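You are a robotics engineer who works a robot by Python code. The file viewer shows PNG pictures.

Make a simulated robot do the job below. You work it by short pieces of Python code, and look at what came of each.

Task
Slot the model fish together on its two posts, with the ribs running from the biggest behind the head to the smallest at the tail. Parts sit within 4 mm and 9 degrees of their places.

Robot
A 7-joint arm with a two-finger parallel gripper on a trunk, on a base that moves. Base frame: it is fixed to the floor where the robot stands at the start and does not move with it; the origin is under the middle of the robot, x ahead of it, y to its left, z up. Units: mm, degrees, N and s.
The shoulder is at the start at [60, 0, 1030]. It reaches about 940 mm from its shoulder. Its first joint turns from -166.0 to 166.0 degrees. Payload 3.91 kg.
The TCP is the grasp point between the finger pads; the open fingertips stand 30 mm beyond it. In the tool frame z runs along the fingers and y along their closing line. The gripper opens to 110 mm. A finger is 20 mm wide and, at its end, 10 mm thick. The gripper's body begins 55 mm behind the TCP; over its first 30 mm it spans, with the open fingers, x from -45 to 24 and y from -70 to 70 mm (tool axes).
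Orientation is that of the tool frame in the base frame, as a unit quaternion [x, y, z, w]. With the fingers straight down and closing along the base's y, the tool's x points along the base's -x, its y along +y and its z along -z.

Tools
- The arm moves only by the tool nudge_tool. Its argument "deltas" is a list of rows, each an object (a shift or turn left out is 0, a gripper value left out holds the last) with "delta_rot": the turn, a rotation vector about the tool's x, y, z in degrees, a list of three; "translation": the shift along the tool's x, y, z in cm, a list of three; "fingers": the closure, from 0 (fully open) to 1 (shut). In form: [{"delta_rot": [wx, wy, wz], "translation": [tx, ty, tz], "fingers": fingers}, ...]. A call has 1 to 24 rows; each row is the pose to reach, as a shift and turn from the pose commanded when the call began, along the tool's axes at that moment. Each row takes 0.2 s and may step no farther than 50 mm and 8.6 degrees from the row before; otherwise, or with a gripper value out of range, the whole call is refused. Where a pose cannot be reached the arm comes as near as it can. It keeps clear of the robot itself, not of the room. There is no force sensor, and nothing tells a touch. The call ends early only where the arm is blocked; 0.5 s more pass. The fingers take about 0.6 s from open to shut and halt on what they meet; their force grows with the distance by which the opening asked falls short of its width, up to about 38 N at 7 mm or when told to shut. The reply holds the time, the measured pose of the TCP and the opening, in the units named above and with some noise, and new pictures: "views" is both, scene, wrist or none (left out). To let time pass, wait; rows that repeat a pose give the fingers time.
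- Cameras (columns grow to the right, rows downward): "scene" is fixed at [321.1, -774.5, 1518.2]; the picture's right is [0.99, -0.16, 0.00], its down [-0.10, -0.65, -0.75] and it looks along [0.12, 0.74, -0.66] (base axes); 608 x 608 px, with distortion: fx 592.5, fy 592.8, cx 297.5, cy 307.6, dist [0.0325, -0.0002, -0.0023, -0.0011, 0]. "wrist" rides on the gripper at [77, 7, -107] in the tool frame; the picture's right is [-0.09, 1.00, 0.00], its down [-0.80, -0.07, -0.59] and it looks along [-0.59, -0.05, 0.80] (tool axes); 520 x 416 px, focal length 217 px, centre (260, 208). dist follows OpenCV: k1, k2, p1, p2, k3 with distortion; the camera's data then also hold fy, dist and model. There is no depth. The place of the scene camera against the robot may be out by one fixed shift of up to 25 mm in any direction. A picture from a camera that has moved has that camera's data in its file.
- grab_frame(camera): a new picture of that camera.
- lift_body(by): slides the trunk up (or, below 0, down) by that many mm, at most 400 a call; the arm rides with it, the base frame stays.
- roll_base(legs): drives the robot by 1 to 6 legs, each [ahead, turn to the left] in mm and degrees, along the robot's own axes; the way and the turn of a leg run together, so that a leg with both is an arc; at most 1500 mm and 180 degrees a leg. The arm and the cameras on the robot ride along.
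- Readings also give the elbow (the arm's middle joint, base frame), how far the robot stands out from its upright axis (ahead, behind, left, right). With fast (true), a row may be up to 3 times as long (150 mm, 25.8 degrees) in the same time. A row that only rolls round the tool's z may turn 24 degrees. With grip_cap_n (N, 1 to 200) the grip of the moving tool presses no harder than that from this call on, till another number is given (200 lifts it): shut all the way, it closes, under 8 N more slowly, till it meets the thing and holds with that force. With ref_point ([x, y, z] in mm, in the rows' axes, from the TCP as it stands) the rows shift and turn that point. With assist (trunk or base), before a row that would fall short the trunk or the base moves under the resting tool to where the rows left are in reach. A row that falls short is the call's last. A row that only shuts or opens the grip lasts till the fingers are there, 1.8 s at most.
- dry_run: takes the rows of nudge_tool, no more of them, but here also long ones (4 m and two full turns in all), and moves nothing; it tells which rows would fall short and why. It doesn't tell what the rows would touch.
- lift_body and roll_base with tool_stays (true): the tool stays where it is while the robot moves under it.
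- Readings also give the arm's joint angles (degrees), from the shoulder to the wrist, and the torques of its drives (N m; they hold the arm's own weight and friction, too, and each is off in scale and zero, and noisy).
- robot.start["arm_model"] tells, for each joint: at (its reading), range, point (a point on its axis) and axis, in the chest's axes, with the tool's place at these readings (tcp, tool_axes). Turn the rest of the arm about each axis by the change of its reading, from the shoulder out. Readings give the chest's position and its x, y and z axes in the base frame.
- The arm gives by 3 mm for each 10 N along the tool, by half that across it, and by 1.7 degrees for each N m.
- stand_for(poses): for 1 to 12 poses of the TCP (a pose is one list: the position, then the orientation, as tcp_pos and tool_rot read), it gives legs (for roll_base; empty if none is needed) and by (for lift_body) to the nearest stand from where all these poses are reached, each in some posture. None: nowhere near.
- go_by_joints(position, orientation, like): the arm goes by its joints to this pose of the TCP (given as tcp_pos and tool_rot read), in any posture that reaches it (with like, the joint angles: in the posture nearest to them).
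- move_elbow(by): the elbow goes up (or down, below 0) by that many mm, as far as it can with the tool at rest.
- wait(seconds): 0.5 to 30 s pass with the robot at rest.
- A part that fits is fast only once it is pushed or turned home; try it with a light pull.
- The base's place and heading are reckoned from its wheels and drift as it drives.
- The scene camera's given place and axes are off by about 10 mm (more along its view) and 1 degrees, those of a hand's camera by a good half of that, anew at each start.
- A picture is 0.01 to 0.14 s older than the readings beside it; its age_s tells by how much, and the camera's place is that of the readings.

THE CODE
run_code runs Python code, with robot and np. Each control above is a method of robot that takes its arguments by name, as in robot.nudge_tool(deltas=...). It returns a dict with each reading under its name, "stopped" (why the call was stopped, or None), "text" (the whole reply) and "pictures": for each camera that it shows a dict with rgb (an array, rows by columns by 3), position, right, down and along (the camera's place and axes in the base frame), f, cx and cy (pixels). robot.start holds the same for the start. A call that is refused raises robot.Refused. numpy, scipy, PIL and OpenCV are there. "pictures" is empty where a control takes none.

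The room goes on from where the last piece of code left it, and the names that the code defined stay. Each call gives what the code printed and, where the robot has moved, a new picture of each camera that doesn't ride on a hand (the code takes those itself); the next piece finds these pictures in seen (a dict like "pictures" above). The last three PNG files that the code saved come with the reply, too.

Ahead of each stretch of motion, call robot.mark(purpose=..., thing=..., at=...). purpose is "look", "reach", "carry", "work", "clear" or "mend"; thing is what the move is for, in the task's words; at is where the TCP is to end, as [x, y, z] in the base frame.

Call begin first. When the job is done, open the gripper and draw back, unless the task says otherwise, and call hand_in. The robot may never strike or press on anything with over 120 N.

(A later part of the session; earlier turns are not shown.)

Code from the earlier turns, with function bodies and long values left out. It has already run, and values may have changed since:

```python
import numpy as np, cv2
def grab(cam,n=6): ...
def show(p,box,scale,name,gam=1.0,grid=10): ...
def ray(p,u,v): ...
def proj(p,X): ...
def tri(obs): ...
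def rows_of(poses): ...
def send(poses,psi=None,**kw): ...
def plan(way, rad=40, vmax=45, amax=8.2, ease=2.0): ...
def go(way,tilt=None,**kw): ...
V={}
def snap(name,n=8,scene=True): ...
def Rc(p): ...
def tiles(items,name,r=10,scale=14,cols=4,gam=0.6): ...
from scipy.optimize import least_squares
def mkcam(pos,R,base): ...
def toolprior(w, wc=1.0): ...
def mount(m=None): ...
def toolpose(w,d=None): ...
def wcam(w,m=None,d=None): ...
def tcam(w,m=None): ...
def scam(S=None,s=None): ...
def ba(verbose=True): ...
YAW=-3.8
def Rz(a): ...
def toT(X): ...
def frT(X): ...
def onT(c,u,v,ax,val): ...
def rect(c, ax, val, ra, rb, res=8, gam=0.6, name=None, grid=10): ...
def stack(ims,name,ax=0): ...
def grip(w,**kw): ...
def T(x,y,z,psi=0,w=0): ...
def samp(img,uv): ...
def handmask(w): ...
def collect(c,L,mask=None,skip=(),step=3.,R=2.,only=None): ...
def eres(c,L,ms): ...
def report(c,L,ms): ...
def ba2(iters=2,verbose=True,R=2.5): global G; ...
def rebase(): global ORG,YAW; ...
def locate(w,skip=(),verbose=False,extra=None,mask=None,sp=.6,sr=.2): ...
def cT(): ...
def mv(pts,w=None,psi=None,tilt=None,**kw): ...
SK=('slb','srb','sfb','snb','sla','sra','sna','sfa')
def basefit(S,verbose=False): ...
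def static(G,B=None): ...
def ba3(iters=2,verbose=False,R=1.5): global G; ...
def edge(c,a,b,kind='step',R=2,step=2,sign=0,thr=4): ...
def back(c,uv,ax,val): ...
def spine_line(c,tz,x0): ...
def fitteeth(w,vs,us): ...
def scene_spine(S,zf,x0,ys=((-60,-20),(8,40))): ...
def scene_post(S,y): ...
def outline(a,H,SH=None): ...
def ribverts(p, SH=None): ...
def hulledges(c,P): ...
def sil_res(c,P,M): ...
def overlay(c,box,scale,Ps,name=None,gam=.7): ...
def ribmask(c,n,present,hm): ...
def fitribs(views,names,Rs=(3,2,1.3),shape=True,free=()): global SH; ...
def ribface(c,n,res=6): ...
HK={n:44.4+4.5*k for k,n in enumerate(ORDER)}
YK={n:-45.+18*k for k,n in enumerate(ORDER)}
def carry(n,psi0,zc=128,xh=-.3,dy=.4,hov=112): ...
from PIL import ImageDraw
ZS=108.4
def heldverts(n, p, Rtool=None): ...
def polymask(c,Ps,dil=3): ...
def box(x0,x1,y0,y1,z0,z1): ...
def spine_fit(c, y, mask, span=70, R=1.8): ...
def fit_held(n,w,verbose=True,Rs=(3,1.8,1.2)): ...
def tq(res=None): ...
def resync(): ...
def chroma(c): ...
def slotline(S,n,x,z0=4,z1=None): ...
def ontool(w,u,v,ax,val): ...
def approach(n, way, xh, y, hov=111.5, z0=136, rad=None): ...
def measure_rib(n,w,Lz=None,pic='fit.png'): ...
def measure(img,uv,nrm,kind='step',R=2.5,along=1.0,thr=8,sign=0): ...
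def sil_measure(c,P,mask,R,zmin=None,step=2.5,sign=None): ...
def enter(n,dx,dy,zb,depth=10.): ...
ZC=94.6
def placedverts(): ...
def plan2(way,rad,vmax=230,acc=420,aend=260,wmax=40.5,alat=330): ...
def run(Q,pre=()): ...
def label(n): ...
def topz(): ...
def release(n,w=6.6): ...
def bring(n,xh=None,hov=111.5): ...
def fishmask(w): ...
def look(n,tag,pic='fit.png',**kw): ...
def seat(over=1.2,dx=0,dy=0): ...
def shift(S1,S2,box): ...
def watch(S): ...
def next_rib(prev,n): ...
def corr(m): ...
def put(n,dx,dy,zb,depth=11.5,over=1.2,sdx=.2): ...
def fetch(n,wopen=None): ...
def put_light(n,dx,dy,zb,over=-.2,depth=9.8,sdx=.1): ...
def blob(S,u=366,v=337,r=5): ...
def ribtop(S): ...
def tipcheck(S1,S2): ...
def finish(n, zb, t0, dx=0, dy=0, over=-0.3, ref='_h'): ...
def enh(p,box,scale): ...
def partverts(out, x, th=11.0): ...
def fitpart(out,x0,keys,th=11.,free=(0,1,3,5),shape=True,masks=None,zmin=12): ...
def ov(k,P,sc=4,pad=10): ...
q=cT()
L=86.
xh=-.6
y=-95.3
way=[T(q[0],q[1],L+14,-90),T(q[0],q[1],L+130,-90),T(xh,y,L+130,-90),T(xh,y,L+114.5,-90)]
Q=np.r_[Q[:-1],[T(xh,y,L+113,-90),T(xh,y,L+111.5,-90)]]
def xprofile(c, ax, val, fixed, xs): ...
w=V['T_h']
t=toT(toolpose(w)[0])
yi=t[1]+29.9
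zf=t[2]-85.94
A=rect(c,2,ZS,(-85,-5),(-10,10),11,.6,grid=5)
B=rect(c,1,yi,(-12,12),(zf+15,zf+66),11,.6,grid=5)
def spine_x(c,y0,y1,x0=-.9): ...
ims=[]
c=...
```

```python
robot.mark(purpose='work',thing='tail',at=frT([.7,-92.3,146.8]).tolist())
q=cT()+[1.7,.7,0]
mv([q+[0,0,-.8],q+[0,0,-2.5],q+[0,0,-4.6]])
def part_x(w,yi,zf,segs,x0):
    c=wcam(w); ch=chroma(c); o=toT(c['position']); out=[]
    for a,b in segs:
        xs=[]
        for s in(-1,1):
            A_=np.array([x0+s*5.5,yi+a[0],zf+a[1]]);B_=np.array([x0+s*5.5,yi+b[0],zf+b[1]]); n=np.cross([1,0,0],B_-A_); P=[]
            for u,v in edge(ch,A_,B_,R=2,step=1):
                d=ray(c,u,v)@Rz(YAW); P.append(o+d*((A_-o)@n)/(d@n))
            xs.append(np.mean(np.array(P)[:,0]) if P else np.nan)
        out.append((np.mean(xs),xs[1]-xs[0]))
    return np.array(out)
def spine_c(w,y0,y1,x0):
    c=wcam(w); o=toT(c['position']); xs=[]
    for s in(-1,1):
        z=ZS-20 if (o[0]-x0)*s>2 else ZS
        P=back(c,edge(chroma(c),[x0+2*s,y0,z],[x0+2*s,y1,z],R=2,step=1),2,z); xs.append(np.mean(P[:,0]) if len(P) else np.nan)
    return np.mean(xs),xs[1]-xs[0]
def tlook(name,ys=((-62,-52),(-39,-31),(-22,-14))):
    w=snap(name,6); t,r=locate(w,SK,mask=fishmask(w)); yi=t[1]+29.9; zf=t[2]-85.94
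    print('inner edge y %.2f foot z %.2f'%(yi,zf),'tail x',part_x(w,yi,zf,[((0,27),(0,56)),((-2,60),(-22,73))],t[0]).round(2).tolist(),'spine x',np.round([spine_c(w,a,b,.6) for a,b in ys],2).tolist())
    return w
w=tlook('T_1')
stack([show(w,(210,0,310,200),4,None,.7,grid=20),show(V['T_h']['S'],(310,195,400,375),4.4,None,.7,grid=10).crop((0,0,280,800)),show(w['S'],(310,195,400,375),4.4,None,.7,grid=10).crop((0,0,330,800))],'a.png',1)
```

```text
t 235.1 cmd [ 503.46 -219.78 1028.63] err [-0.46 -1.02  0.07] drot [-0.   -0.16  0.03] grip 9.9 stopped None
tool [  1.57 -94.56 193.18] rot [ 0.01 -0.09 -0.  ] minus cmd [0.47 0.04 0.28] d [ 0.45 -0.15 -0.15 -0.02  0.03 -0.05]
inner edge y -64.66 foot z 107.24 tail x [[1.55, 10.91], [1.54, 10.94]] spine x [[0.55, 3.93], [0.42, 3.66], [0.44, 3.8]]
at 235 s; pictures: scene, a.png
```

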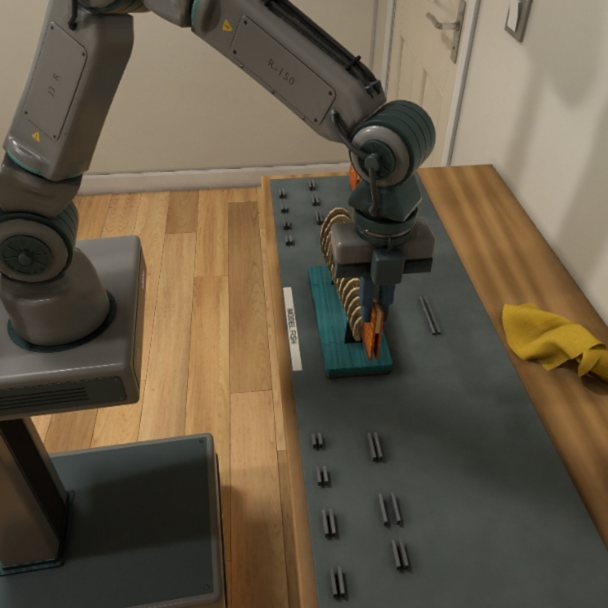

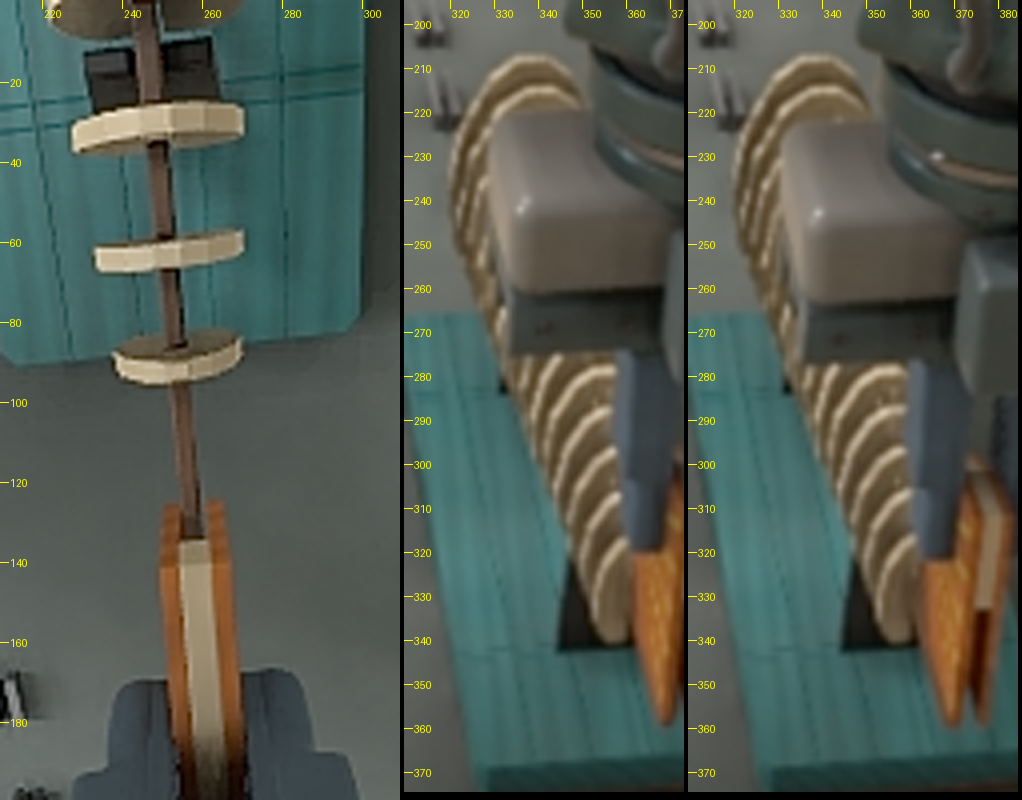

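```python
BB=(321,203,346,219)
print(shift(V['T_h']['S'],V['T_1']['S'],BB), shift(V['T_h']['S'],V['T_1']['S'],(340,290,357,340)), shift(V['T_h']['S'],grab('scene',6),BB))
w=V['T_1']; c=wcam(w)
A=rect(c,2,ZS,(-85,-5),(-10,10),11,.6,grid=5); B=rect(wcam(V['T_h']),2,ZS,(-85,-5),(-10,10),11,.6,grid=5)
stack([A,B],'a.png',0)
for k in['T_h','T_1']: print(np.round([spine_c(V[k],a,b,.6) for a,b in((-70,-61),(-60,-51),(-39,-31),(-22,-14))],2).tolist())
print(shift(V['T_h'],V['T_1'],(225,10,280,100)))
w2=tlook('T_1b')
```

```text
[-0.02 -0.05] [-0.02  0.01] [-0.02 -0.06]
[[0.64, 3.87], [0.6, 4.05], [0.58, 3.79], [0.53, 3.84]]
[[0.54, 3.8], [0.55, 3.93], [0.42, 3.66], [0.44, 3.8]]
[-3.46  2.05]
tool [  1.57 -94.56 193.18] rot [ 0.01 -0.09 -0.  ] minus cmd [0.47 0.04 0.28] d [ 0.44 -0.14 -0.14 -0.02  0.02 -0.04]
inner edge y -64.66 foot z 107.24 tail x [[1.55, 10.9], [1.54, 10.93]] spine x [[0.55, 3.94], [0.41, 3.64], [0.44, 3.79]]
at 235 s; pictures: a.png
```

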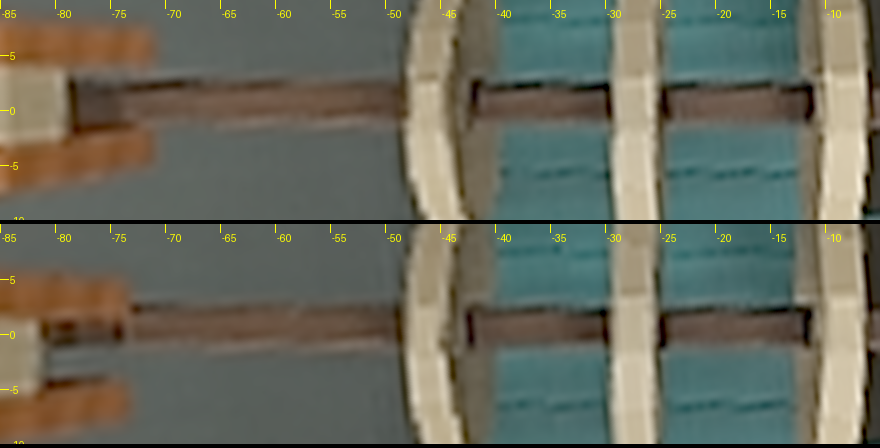

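```python
q=cT()+[-.55,-.2,0]
mv([q+[0,0,-.2],q+[0,0,-1.2],q+[0,0,-2.4]])
w=tlook('T_2'); print('tip',shift(V['T_h']['S'],w['S'],BB))
```

```text
t 235.9 cmd [ 502.9  -219.94 1026.23] err [0.7  0.44 0.77] drot [-0.   -0.16  0.03] grip 9.9 stopped None
tool [  1.62 -94.23 190.49] rot [-0.08 -0.07  0.02] minus cmd [ 1.07  0.57 -0.01] d [ 0.45 -0.28 -0.45 -0.1   0.01  0.01]
inner edge y -64.33 foot z 104.55 tail x [[1.6, 10.85], [1.58, 10.93]] spine x [[0.92, 3.85], [0.74, 3.62], [0.73, 3.74]]
tip [-0.02 -0.1 ]
at 236 s; pictures: scene
```

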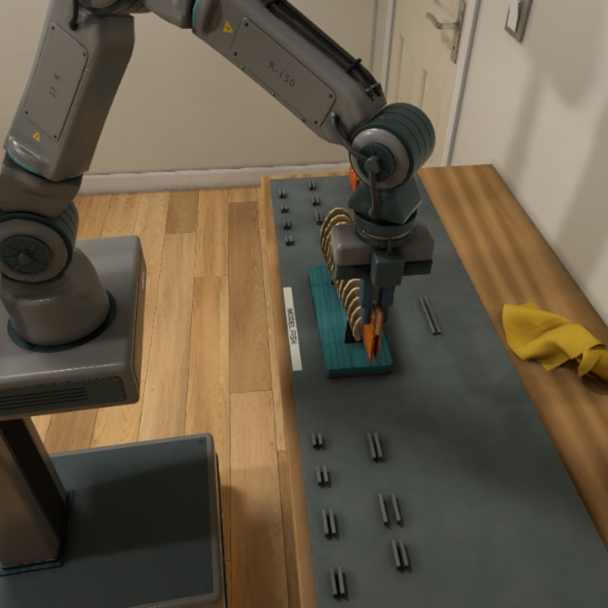

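```python
q=cT()+[.2,0,0]; z0=q[2]; z1=85.94+67.2
mv([[q[0],q[1],z] for z in [z0-4,z0-14,z0-25,z1+4.5,z1+1.5,z1]])
w=tlook('T_3'); print('tip',shift(V['T_h']['S'],w['S'],BB))
stack([show(w,(200,0,320,200),4,None,.7,grid=20),show(w['S'],(310,195,400,395),4,None,.7,grid=10)],'a.png',1)
```

```text
t 237.6 cmd [ 503.1  -219.96  988.87] err [ 0.1   1.06 -0.27] drot [-0.   -0.16  0.03] grip 9.9 stopped None
tool [  1.51 -94.4  152.69] rot [-0.05 -0.13 -0.05] minus cmd [ 0.76  0.4  -0.45] d [ 0.5  -0.44 -0.18 -0.05  0.   -0.06]
inner edge y -64.50 foot z 66.75 tail x [[1.55, 10.81], [1.5, 10.95]] spine x [[1.14, 3.9], [0.94, 3.76], [0.93, 3.83]]
tip [-0.06 -0.13]
at 238 s; pictures: scene, a.png
```

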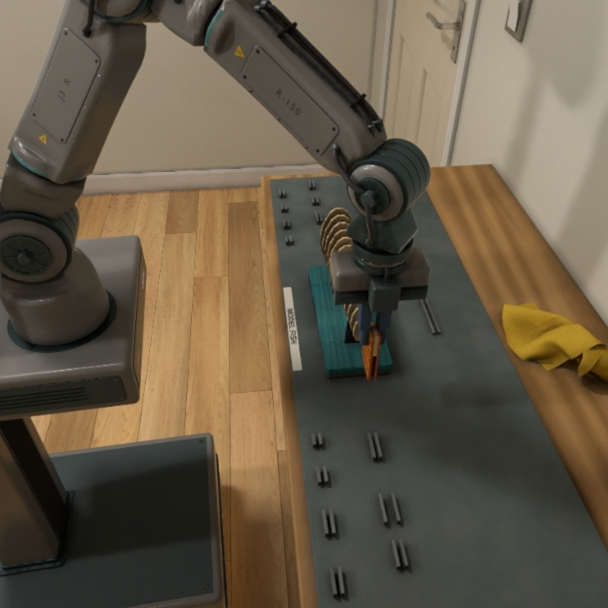

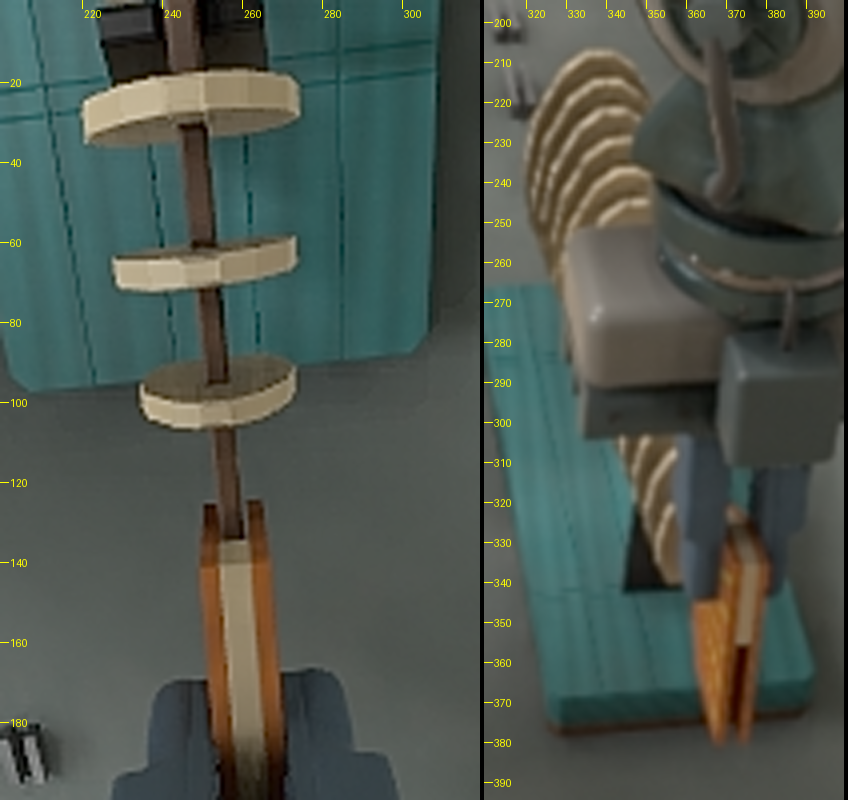

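```python
q=cT()+[-.2,0,0]
mv([q+[0,0,-1.2],q+[0,0,-2.3]])
BB2=(321,203,345,245)
w=tlook('T_4'); print('tip',shift(V['T_h']['S'],w['S'],BB),shift(V['T_3']['S'],w['S'],BB2))
```

```text
t 238.4 cmd [ 502.9  -219.94  986.57] err [-0.2  -1.96  0.43] drot [-0.   -0.16  0.03] grip 9.9 stopped None
tool [  1.3  -95.01 150.91] rot [ 0.13 -0.15 -0.06] minus cmd [ 0.75 -0.21  0.07] d [-0.02  0.38 -0.07  0.11 -0.05 -0.09]
inner edge y -65.11 foot z 64.97 tail x [[1.35, 10.82], [1.29, 10.96]] spine x [[0.98, 3.91], [0.64, 3.68], [0.58, 3.85]]
tip [-0.74 -0.71] [-0.5  -0.52]
at 238 s; pictures: scene
```

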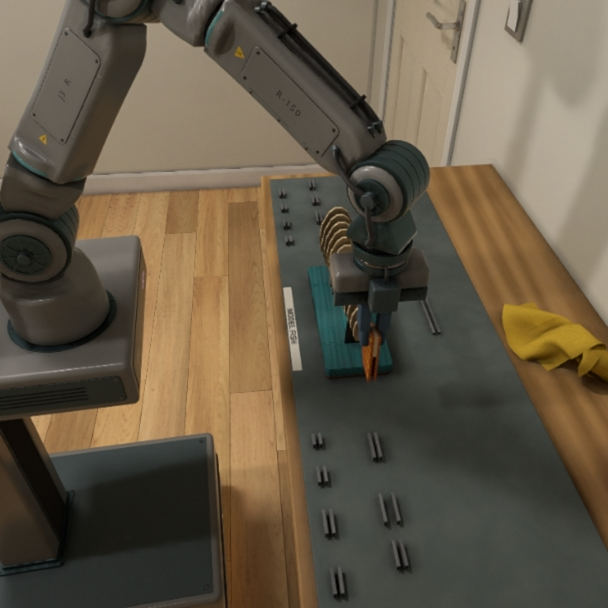

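```python
q=cT()+[-.1,1.6,-.3]
mv([q])
w=tlook('T_5'); print('tip',shift(V['T_3']['S'],w['S'],BB2))
```

```text
t 239.0 cmd [ 502.9  -218.34  986.27] err [ 0.   -0.86  0.83] drot [-0.   -0.16  0.03] grip 9.9 stopped None
tool [  1.26 -93.21 150.81] rot [-0.03 -0.12 -0.05] minus cmd [ 0.81 -0.01  0.27] d [ 0.12 -0.28 -0.3  -0.03 -0.01 -0.07]
inner edge y -63.31 foot z 64.87 tail x [[1.3, 10.78], [1.25, 10.95]] spine x [[0.9, 3.79], [0.66, 3.82], [0.54, 3.87]]
Traceback (most recent call last):
  File "code123", line 3, in <module>
    w=tlook('T_5'); print('tip',shift(V['T_3']['S'],w['S'],BB2))
                                ~~~~~^^^^^^^^^^^^^^^^^^^^^^^^^^
  File "code73", line 4, in shift
    M=np.eye(2,3,dtype=np.float32); cv2.findTransformECC(a,b,M,cv2.MOTION_TRANSLATION,(3,100,1e-5),None,3); return M[:,2]
                                    ~~~~~~~~~~~~~~~~~~~~^^^^^^^^^^^^^^^^^^^^^^^^^^^^^^^^^^^^^^^^^^^^^^^^^^
cv2.error: OpenCV(4.12.0) /io/opencv/modules/video/src/ecc.cpp:589: error: (-7:Iterations do not converge) The algorithm stopped before its convergence. The correlation is going to be minimized. Images may be uncorrelated or non-overlapped in function 'findTransformECC'
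at 239 s; pictures: scene
```

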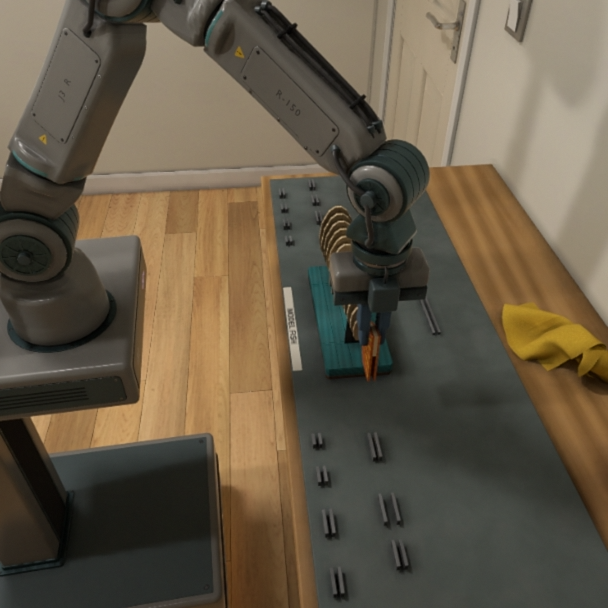

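```python
def ribtop(S,u0=337,u1=341,v0=196,v1=213):
    a=S['rgb'][v0:v1,u0:u1].astype(np.float32); p=(a[...,0]-a[...,2]).mean(1)+.3*a[...,0].mean(1); g=np.diff(p); i=np.argmax(g[:12]*1.0)
    return v0+i+.5+.5*(g[i-1]-g[i+1])/(g[i-1]-2*g[i]+g[i+1])
def shift2(S1,S2,box,R=6):
    x0,y0,x1,y1=box; f=lambda S:cv2.resize(S['rgb'][y0-R:y1+R,x0-R:x1+R].mean(2).astype(np.float32),None,fx=10,fy=10,interpolation=cv2.INTER_CUBIC)
    a,b=f(S1),f(S2); r=cv2.matchTemplate(b,a[R*10:-R*10,R*10:-R*10],cv2.TM_CCOEFF_NORMED); j,i=np.unravel_index(r.argmax(),r.shape); return np.array([i/10-R,j/10-R]),round(float(r.max()),3)
for k in['T_3','T_4','T_5']: print(k,ribtop(V[k]['S']),shift2(V['T_3']['S'],V[k]['S'],(322,203,345,226)))
stack([show(V[k]['S'],(310,195,365,300),6,None,.7,grid=10) for k in['T_3','T_4','T_5']],'a.png',1)
stack([show(V[k],(215,0,290,150),4.4,None,.7,grid=20) for k in['T_3','T_4','T_5']],'b.png',1)
```

```text
T_3 206.9014167189598 (array([0., 0.]), 1.0)
T_4 206.2224885225296 (array([-0.6, -0.5]), 0.965)
T_5 205.1954940855503 (array([-0.8, -1.4]), 0.948)
at 239 s; pictures: a.png, b.png
```

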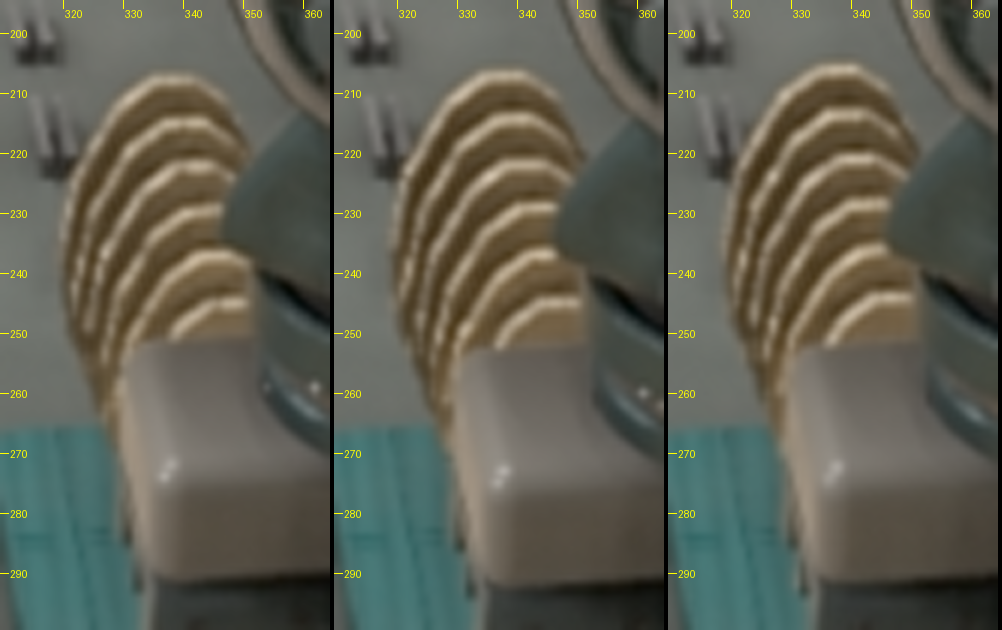

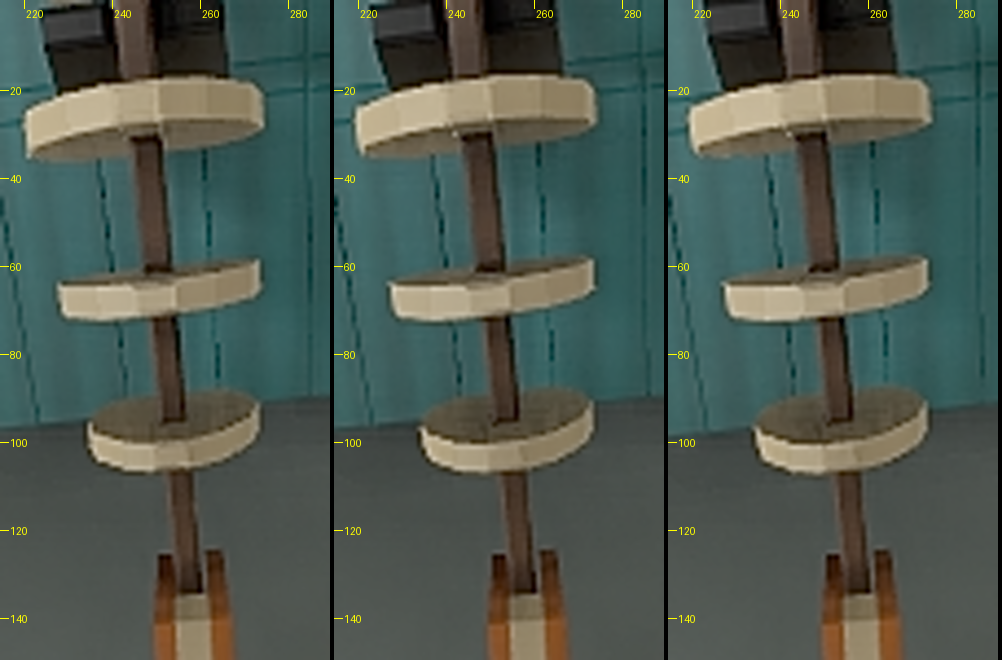

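```python
def ribys(w):
    c=wcam(w); out=[]
    for n in['d1','a1','a3']:
        zt=ZC+HK[n]/2; ys=[]
        for s in(-1,1):
            y=YK[n]+.5+2*s; uv=edge(c,[-6,y,zt-1],[-2.5,y,zt-.5],R=3,step=.7); ys.append(back(c,uv,2,zt-.7)[:,1].mean() if len(uv) else np.nan)
        out.append(np.round(ys,2))
    return out
for k in['T_h','T_1','T_2','T_3','T_4','T_5']: print(k,toT(toolpose(V[k])[0]).round(2),ribys(V[k]))
ims=[rect(wcam(V[k]),0,xx,(195,252),(80,116),9,.6,grid=5) for k,xx in[('e1_s',1.),('e1_n',1.)]]
ims2=[rect(wcam(V[k]),0,xx,(-105,-48),(80,116),9,.6,grid=5) for k,xx in[('d1_s',1.),('a1_s',1.)]]
stack([stack(ims,None,1) or ims[0]],None,0) if False else None
stack(ims,'a.png',1); stack(ims2,'b.png',1)
stack([rect(wcam(V[k]),2,ZS,(-70,12),(-22,22),7,.6,grid=5) for k in['T_3','T_5']],'c.png',0)
```

```text
T_h [ -0.9  -95.86 197.21] [array([-46.74, -43.32]), array([-28.89, -25.37]), array([-10.99,  -7.48])]
T_1 [  1.57 -94.56 193.18] [array([-46.73, -42.93]), array([-28.79, -25.27]), array([-10.79,  -7.24])]
T_2 [  1.62 -94.23 190.49] [array([-46.23, -42.85]), array([-28.52, -25.07]), array([-10.6,  -7.1])]
T_3 [  1.51 -94.4  152.69] [array([-46.34, -42.88]), array([-28.51, -25.09]), array([-10.58,  -7.07])]
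T_4 [  1.3  -95.01 150.91] [array([-46.6 , -43.26]), array([-28.98, -25.55]), array([-11.1 ,  -7.53])]
T_5 [  1.26 -93.21 150.81] [array([-44.99, -41.58]), array([-27.37, -23.86]), array([-9.44, -5.91])]
at 239 s; pictures: a.png, b.png, c.png
```

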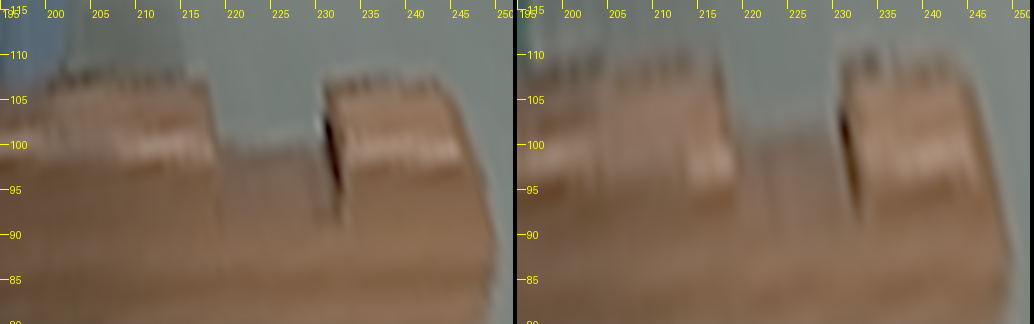

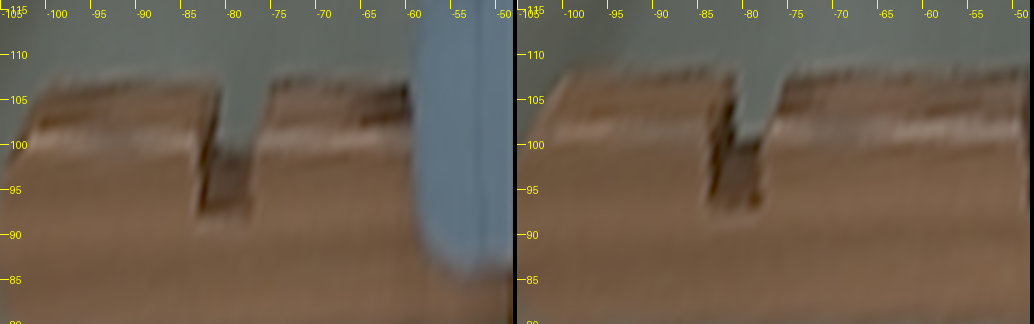

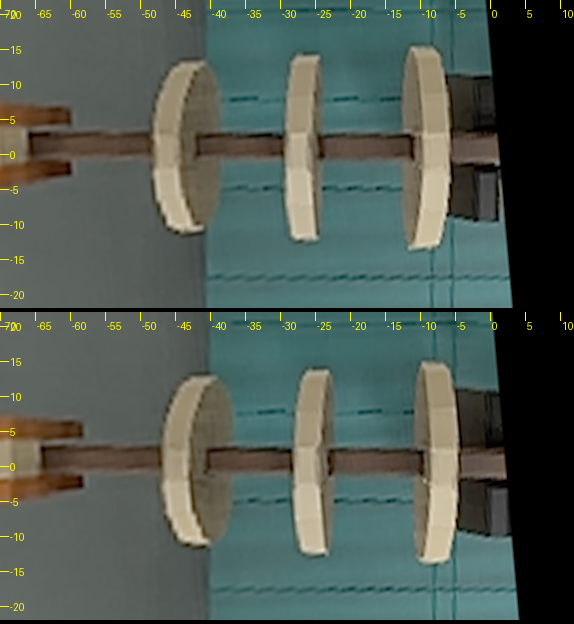

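```python
def tstate(w):
    r=np.array(ribys(w)); r0=np.array(ribys(V['T_3'])); sh=np.nanmean((r-r0)[1:]); dr=ribtop(w['S'])-ribtop(V['T_3']['S'])
    dl=(-dr-.315*sh)/1.13; t=toT(toolpose(w)[0]); ysp=sh+.21*dl
    print('spine shift %.2f tip at key %.2f | inner edge from end rib %.2f | foot z %.2f, relative to spine %.2f'%(ysp,dl,-44.6+ysp-(t[1]+29.9),t[2]-85.94,t[2]-85.94+dl)); return ysp,dl
for k in['T_3','T_4','T_5']: tstate(V[k])
mv([cT()+[0,1.7,0]])
w=tlook('T_6'); tstate(w)
```

```text
spine shift 0.00 tip at key -0.00 | inner edge from end rib 19.90 | foot z 66.75, relative to spine 66.75
spine shift -0.32 tip at key 0.73 | inner edge from end rib 20.19 | foot z 64.97, relative to spine 65.70
spine shift 1.42 tip at key 1.18 | inner edge from end rib 20.13 | foot z 64.87, relative to spine 66.06
t 239.6 cmd [ 503.   -216.64  986.27] err [ 0.6  -0.96  1.13] drot [-0.   -0.16 -0.13] grip 9.9 stopped None
tool [  1.34 -91.83 150.32] rot [-0.07 -0.16 -0.03] minus cmd [ 0.89 -0.33 -0.22] d [ 0.53 -0.17 -0.49 -0.07 -0.03 -0.01]
inner edge y -61.93 foot z 64.38 tail x [[1.42, 10.77], [1.34, 10.95]] spine x [[1.0, 3.72], [0.67, 3.79], [0.57, 3.85]]
spine shift 1.57 tip at key 1.94 | inner edge from end rib 18.90 | foot z 64.38, relative to spine 66.32
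at 240 s; pictures: scene
```

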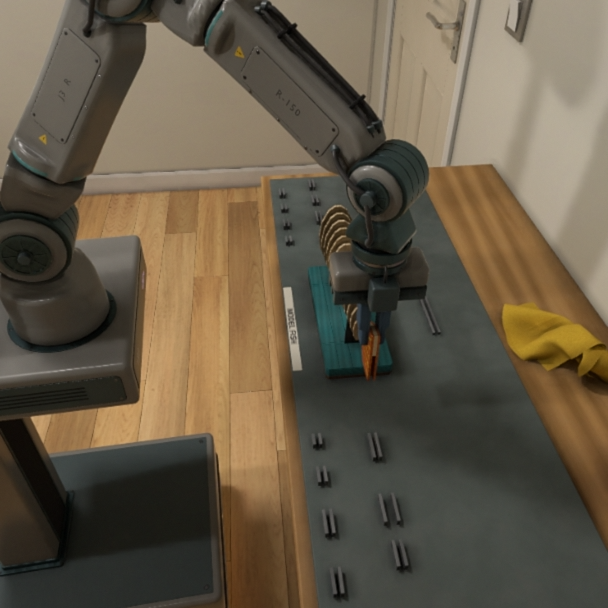

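```python
mv([cT()+[0,1.4,.7]])
w=tlook('T_7'); tstate(w)
stack([show(V[k]['S'],(310,195,365,300),6,None,.7,grid=10) for k in['T_3','T_6','T_7']],'a.png',1)
```

```text
t 240.2 cmd [ 503.09 -215.25  986.97] err [ 0.01  0.25 -0.87] drot [-0.   -0.16 -0.13] grip 9.9 stopped None
tool [  1.5  -90.21 151.13] rot [-0.07 -0.15 -0.05] minus cmd [ 1.05 -0.11 -0.11] d [ 0.73 -0.71 -0.1  -0.1  -0.01 -0.03]
inner edge y -60.31 foot z 65.19 tail x [[1.58, 10.76], [1.5, 10.95]] spine x [[1.05, 3.5], [0.8, 3.84], [0.65, 3.82]]
spine shift 1.23 tip at key 1.23 | inner edge from end rib 16.94 | foot z 65.19, relative to spine 66.42
at 240 s; pictures: scene, a.png
```

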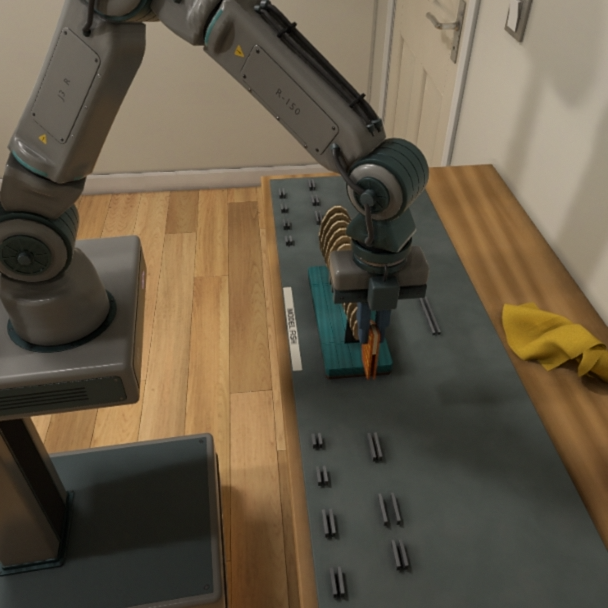

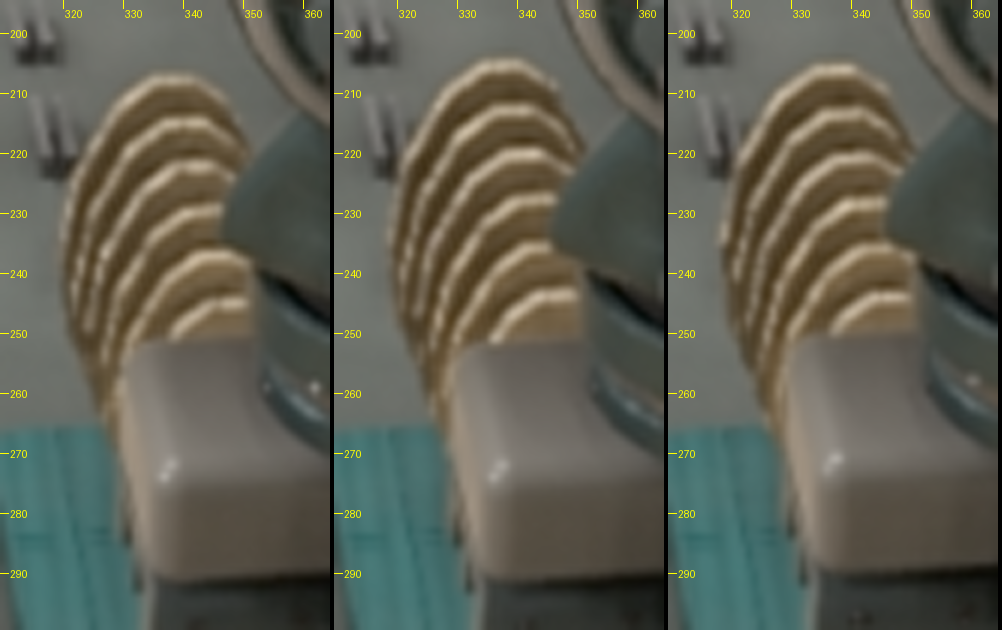

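```python
def lk(S1,S2,box,init=None):
    x0,y0,x1,y1=box; a=cv2.GaussianBlur(S1['rgb'].astype(np.float32),(0,0),.8); b=cv2.GaussianBlur(S2['rgb'].astype(np.float32),(0,0),.8)
    X,Y=np.meshgrid(np.arange(x0,x1,dtype=np.float32),np.arange(y0,y1,dtype=np.float32)); A=a[y0:y1,x0:x1]
    from scipy.ndimage import map_coordinates
    def f(k): return (np.stack([map_coordinates(b[y0-9:y1+9,x0-9:x1+9,ch],[Y-y0+9+k[1],X-x0+9+k[0]],order=3) for ch in range(3)],-1)*k[2]+k[3]-A).ravel()
    s=shift2(S1,S2,box,4)[0] if init is None else init
    return least_squares(f,[s[0],s[1],1,0],diff_step=None,x_scale=[1,1,.01,1]).x[:2]
cs=scam(V['T_3']['S'])
def J(P): 
    P=np.array(P,float); return np.stack([(proj(cs,frT(P+e))-proj(cs,frT(P)))[0] for e in np.eye(3)],1)
print(J([-20,-110,215]),J([1,-120,125]),J([0,189,140]),J([0,135,135]))
for k in['T_4','T_5','T_6','T_7']:
    S0,S1=V['T_3']['S'],V[k]['S']; dt=toT(toolpose(V[k])[0])-toT(toolpose(V['T_3'])[0])
    a=lk(S0,S1,(369,340,381,364)); b=lk(S0,S1,(334,272,360,300))
    Ja,Jb=J([1,-120,115]),J([-45,-110,215])
    print(k,'wrist',dt.round(2),'tail px',a.round(2),'dz',((a[1]-Ja[1,:2]@dt[:2])/Ja[1,2]).round(2),'body dz',((b[1]-Jb[1,:2]@dt[:2])/Jb[1,2]).round(2),'ribs',[lk(S0,S1,(330,v,345,v+8)).round(2) for v in(203,211,219,227,234)])
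```

```text
[[ 0.83 -0.15  0.06]
 [-0.05 -0.54 -0.65]] [[ 0.77 -0.15  0.06]
 [-0.05 -0.56 -0.55]] [[ 0.6  -0.09  0.03]
 [-0.03 -0.33 -0.52]] [[ 0.62 -0.1   0.03]
 [-0.04 -0.35 -0.53]]
T_4 wrist [-0.21 -0.61 -1.78] tail px [-0.2  0.8] dz -0.83 body dz -1.18 ribs [array([-0.58, -0.61]), array([-0.6, -0.6]), array([-0.7, -0.3]), array([-0.47, -0.5 ]), array([-0.61, -0.29])]
T_5 wrist [-0.24  1.18 -1.88] tail px [-0.41  0.09] dz -1.37 body dz -1.74 ribs [array([-0.49, -1.6 ]), array([-0.99, -1.41]), array([-0.98, -1.11]), array([-0.8, -1.2]), array([-0.89, -1.  ])]
T_6 wrist [-0.16  2.56 -2.37] tail px [-0.6 -0.2] dz -2.25 body dz -2.28 ribs [array([-0.71, -2.3 ]), array([-1.09, -2.14]), array([-0.8 , -2.01]), array([-0.8, -1.9]), array([-1. , -1.6])]
T_7 wrist [-0.01  4.19 -1.56] tail px [-0.68 -1.7 ] dz -1.17 body dz -1.62 ribs [array([-1.09, -1.59]), array([-1.31, -1.5 ]), array([-1.3, -1.3]), array([-1.2, -1.3]), array([-1.2 , -1.18])]
at 240 s; pictures: none, as the robot has not moved
```

```python
mv([cT()+[-.5,1.6,0]])
w=tlook('T_8'); tstate(w)
```

```text
t 240.8 cmd [ 502.69 -213.62  986.97] err [ 0.21 -0.88  0.73] drot [-0.09 -0.24 -0.13] grip 9.9 stopped None
tool [  0.73 -88.31 151.4 ] rot [-0.03 -0.17 -0.02] minus cmd [0.78 0.19 0.16] d [ 0.19  0.14 -0.06  0.04 -0.02  0.05]
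inner edge y -58.41 foot z 65.46 tail x [[0.81, 10.71], [0.72, 10.95]] spine x [[0.72, 4.0], [0.62, 3.86], [0.42, 3.89]]
spine shift 1.58 tip at key 0.97 | inner edge from end rib 15.39 | foot z 65.46, relative to spine 66.43
at 241 s; pictures: scene
```

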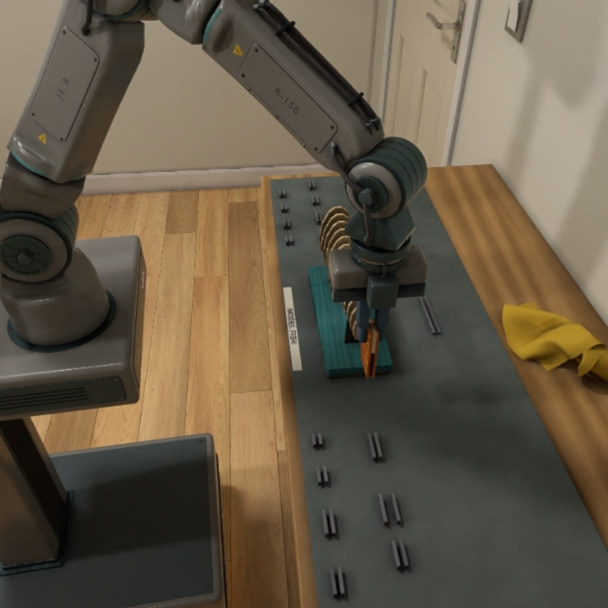

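```python
def tstep(i,dy=1.8,dz=0):
    mv([cT()+[0,dy,dz]]); w=tlook('T_%d'%i); ysp,dl=tstate(w); t=toT(toolpose(w)[0]); return ysp,dl,t[2]-85.94+dl,-44.6+ysp-(t[1]+29.9)
for i in range(9,12):
    ysp,dl,rel,gp=tstep(i)
    if dl<.45 or rel<65.8 or ysp>2.3: break
```

```text
t 241.3 cmd [ 502.8  -211.82  986.97] err [ 0.1  -0.48  0.83] drot [-0.08 -0.08 -0.13] grip 9.9 stopped None
tool [  0.87 -87.02 151.83] rot [-0.07 -0.13 -0.05] minus cmd [ 0.92 -0.32  0.59] d [ 0.59 -0.34 -0.22 -0.06 -0.04 -0.02]
inner edge y -57.12 foot z 65.89 tail x [[0.93, 10.7], [0.86, 10.94]] spine x [[0.68, 4.32], [0.63, 3.85], [0.44, 3.85]]
spine shift 1.47 tip at key 0.31 | inner edge from end rib 13.98 | foot z 65.89, relative to spine 66.21
at 241 s; pictures: scene
```

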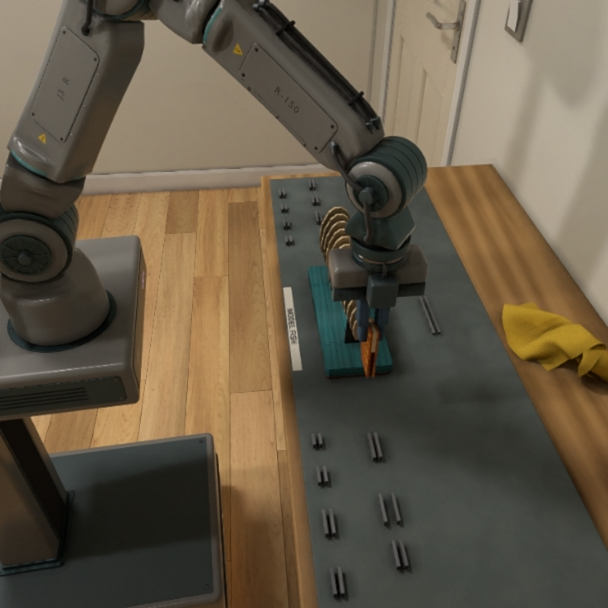

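```python
def zscene(k):
    S0,S1=V['T_3']['S'],V[k]['S']; dt=toT(toolpose(V[k])[0])-toT(toolpose(V['T_3'])[0]); Ja,Jb=J([1,-120,115]),J([-45,-110,215])
    a=lk(S0,S1,(369,340,381,364),Ja@dt); b=lk(S0,S1,(334,276,360,300),Jb@dt)
    print(k,'wrist',dt.round(2),'dz',((a[1]-Ja[1,:2]@dt[:2])/Ja[1,2]).round(2),'body dz',((b[1]-Jb[1,:2]@dt[:2])/Jb[1,2]).round(2),'ribs',[lk(S0,S1,(330,v,345,v+8)).round(2) for v in(203,211,219,227,234)])
for k in['T_7','T_8','T_9']: zscene(k)
```

```text
T_7 wrist [-0.01  4.19 -1.56] dz -1.33 body dz -1.55 ribs [array([-1.09, -1.59]), array([-1.31, -1.5 ]), array([-1.3, -1.3]), array([-1.2, -1.3]), array([-1.2 , -1.18])]
T_8 wrist [-0.78  6.09 -1.29] dz -0.8 body dz -1.04 ribs [array([-0.6, -1.3]), array([-0.89, -1.2 ]), array([-0.89, -1.1 ]), array([-0.77, -1.09]), array([-0.8, -0.9])]
T_9 wrist [-0.63  7.38 -0.86] dz -0.54 body dz -0.57 ribs [array([-0.69, -0.91]), array([-0.81, -0.98]), array([-0.8 , -0.91]), array([-0.8 , -0.91]), array([-0.9 , -0.74])]
at 241 s; pictures: none, as the robot has not moved
```

```python
for i in range(10,13):
    ysp,dl,rel,gp=tstep(i,1.7,-.8 if i==10 else 0)
    if dl<.45 or rel<65.7 or ysp>2.3: break
```

```text
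t 242.0 cmd [ 502.9  -210.12  986.17] err [-0.5  -0.68 -0.07] drot [-0.   -0.16  0.03] grip 9.9 stopped None
tool [  1.12 -85.   150.46] rot [ 0.03 -0.14  0.01] minus cmd [ 1.17 -0.    0.02] d [ 0.77 -0.17  0.03 -0.   -0.03  0.01]
inner edge y -55.10 foot z 64.52 tail x [[1.18, 10.68], [1.09, 10.95]] spine x [[0.68, 4.92], [0.71, 4.02], [0.48, 3.78]]
spine shift -0.42 tip at key 0.09 | inner edge from end rib 10.08 | foot z 64.52, relative to spine 64.61
at 243 s; pictures: scene
```

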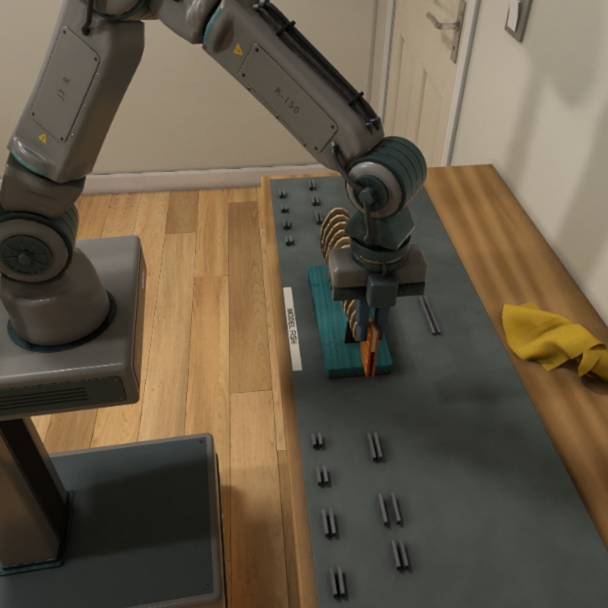

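```python
zscene('T_10')
q=cT()+[-.3,0.1,0]
mv([q+[0,0,-1.6],q+[0,0,-3.0]])
w=tlook('T_11'); tstate(w); zscene('T_11')
stack([show(w,(200,0,320,200),4,None,.7,grid=20),show(w['S'],(310,195,400,395),4,None,.7,grid=10)],'a.png',1)
```

```text
T_10 wrist [-0.38  9.4  -2.23] dz -1.9 body dz -1.82 ribs [array([-0.08,  0.01]), array([-0.41,  0.1 ]), array([-0.21, -0.09]), array([-0.4,  0.1]), array([-0.3,  0.2])]
t 243.5 cmd [ 502.61 -210.01  983.17] err [ 1.59 -1.59 -0.47] drot [-0.   -0.16  0.03] grip 9.9 stopped None
tool [  0.77 -84.97 146.89] rot [-0.01 -0.19 -0.01] minus cmd [ 1.12 -0.07 -0.55] d [ 0.3  -0.03 -0.35 -0.03 -0.07 -0.06]
inner edge y -55.07 foot z 60.95 tail x [[0.94, 10.63], [0.76, 10.94]] spine x [[0.46, 5.04], [0.53, 3.91], [0.39, 3.79]]
spine shift -0.36 tip at key 0.08 | inner edge from end rib 10.11 | foot z 60.95, relative to spine 61.04
T_11 wrist [-0.74  9.43 -5.79] dz -4.99 body dz -5.65 ribs [array([-0.09,  0.  ]), array([-0.53,  0.09]), array([-0.2, -0.1]), array([-0.3 ,  0.01]), array([-0.3 ,  0.11])]
at 243 s; pictures: scene, a.png
```

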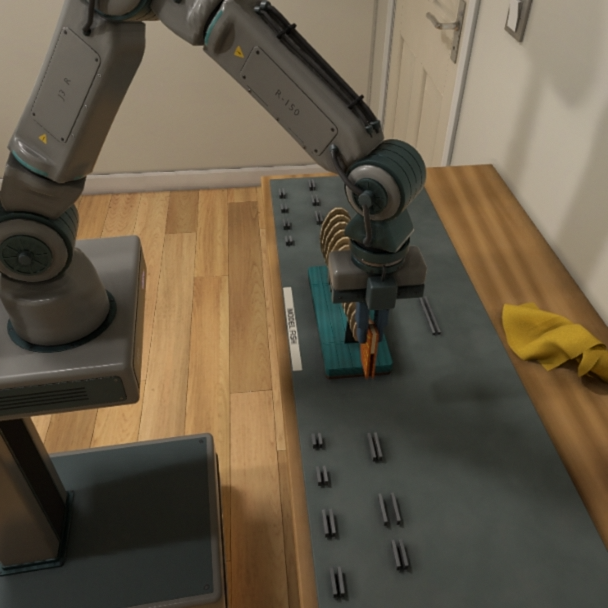

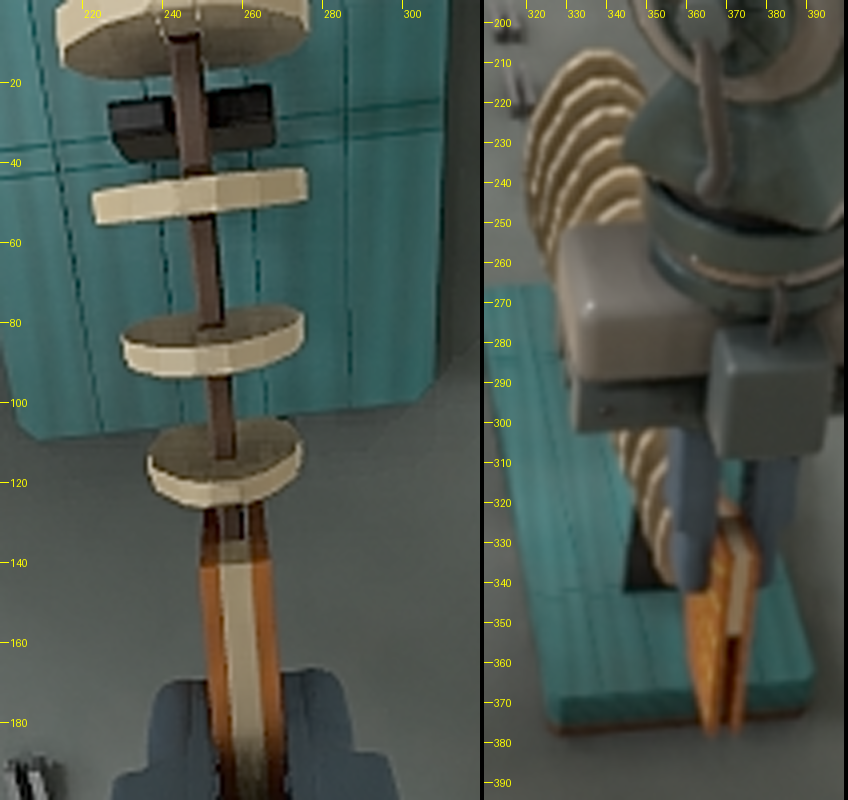

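```python
robot.mark(purpose='clear',thing='tail',at=frT(cT()+[0,0,42]).tolist())
grip(26)
w=snap('T_rel',6); t,r=locate(w,SK,mask=fishmask(w)); tstate(w)
print(lk(V['T_11']['S'],w['S'],(369,345,381,378),np.zeros(2)))
stack([show(V['T_11'],(210,80,320,250),4.4,None,.7,grid=20),show(w,(210,80,320,250),4.4,None,.7,grid=20)],'a.png',1)
stack([show(V['T_11']['S'],(340,295,400,395),7,None,.7,grid=10),show(w['S'],(340,295,400,395),7,None,.7,grid=10)],'b.png',1)
```

```text
t 244.0 cmd [ 502.61 -210.01  983.17] err [ 1.79 -1.59 -0.57] drot [-0.   -0.16 -0.13] grip 25.7 stopped None
tool [  1.02 -85.   146.92] rot [ 0.03 -0.17 -0.04] minus cmd [ 1.37 -0.1  -0.52] d [ 0.43 -0.08 -0.26  0.01 -0.06 -0.04]
spine shift -0.38 tip at key 0.01 | inner edge from end rib 10.12 | foot z 60.98, relative to spine 60.99
[-0.04  0.37]
at 244 s; pictures: scene, a.png, b.png
```

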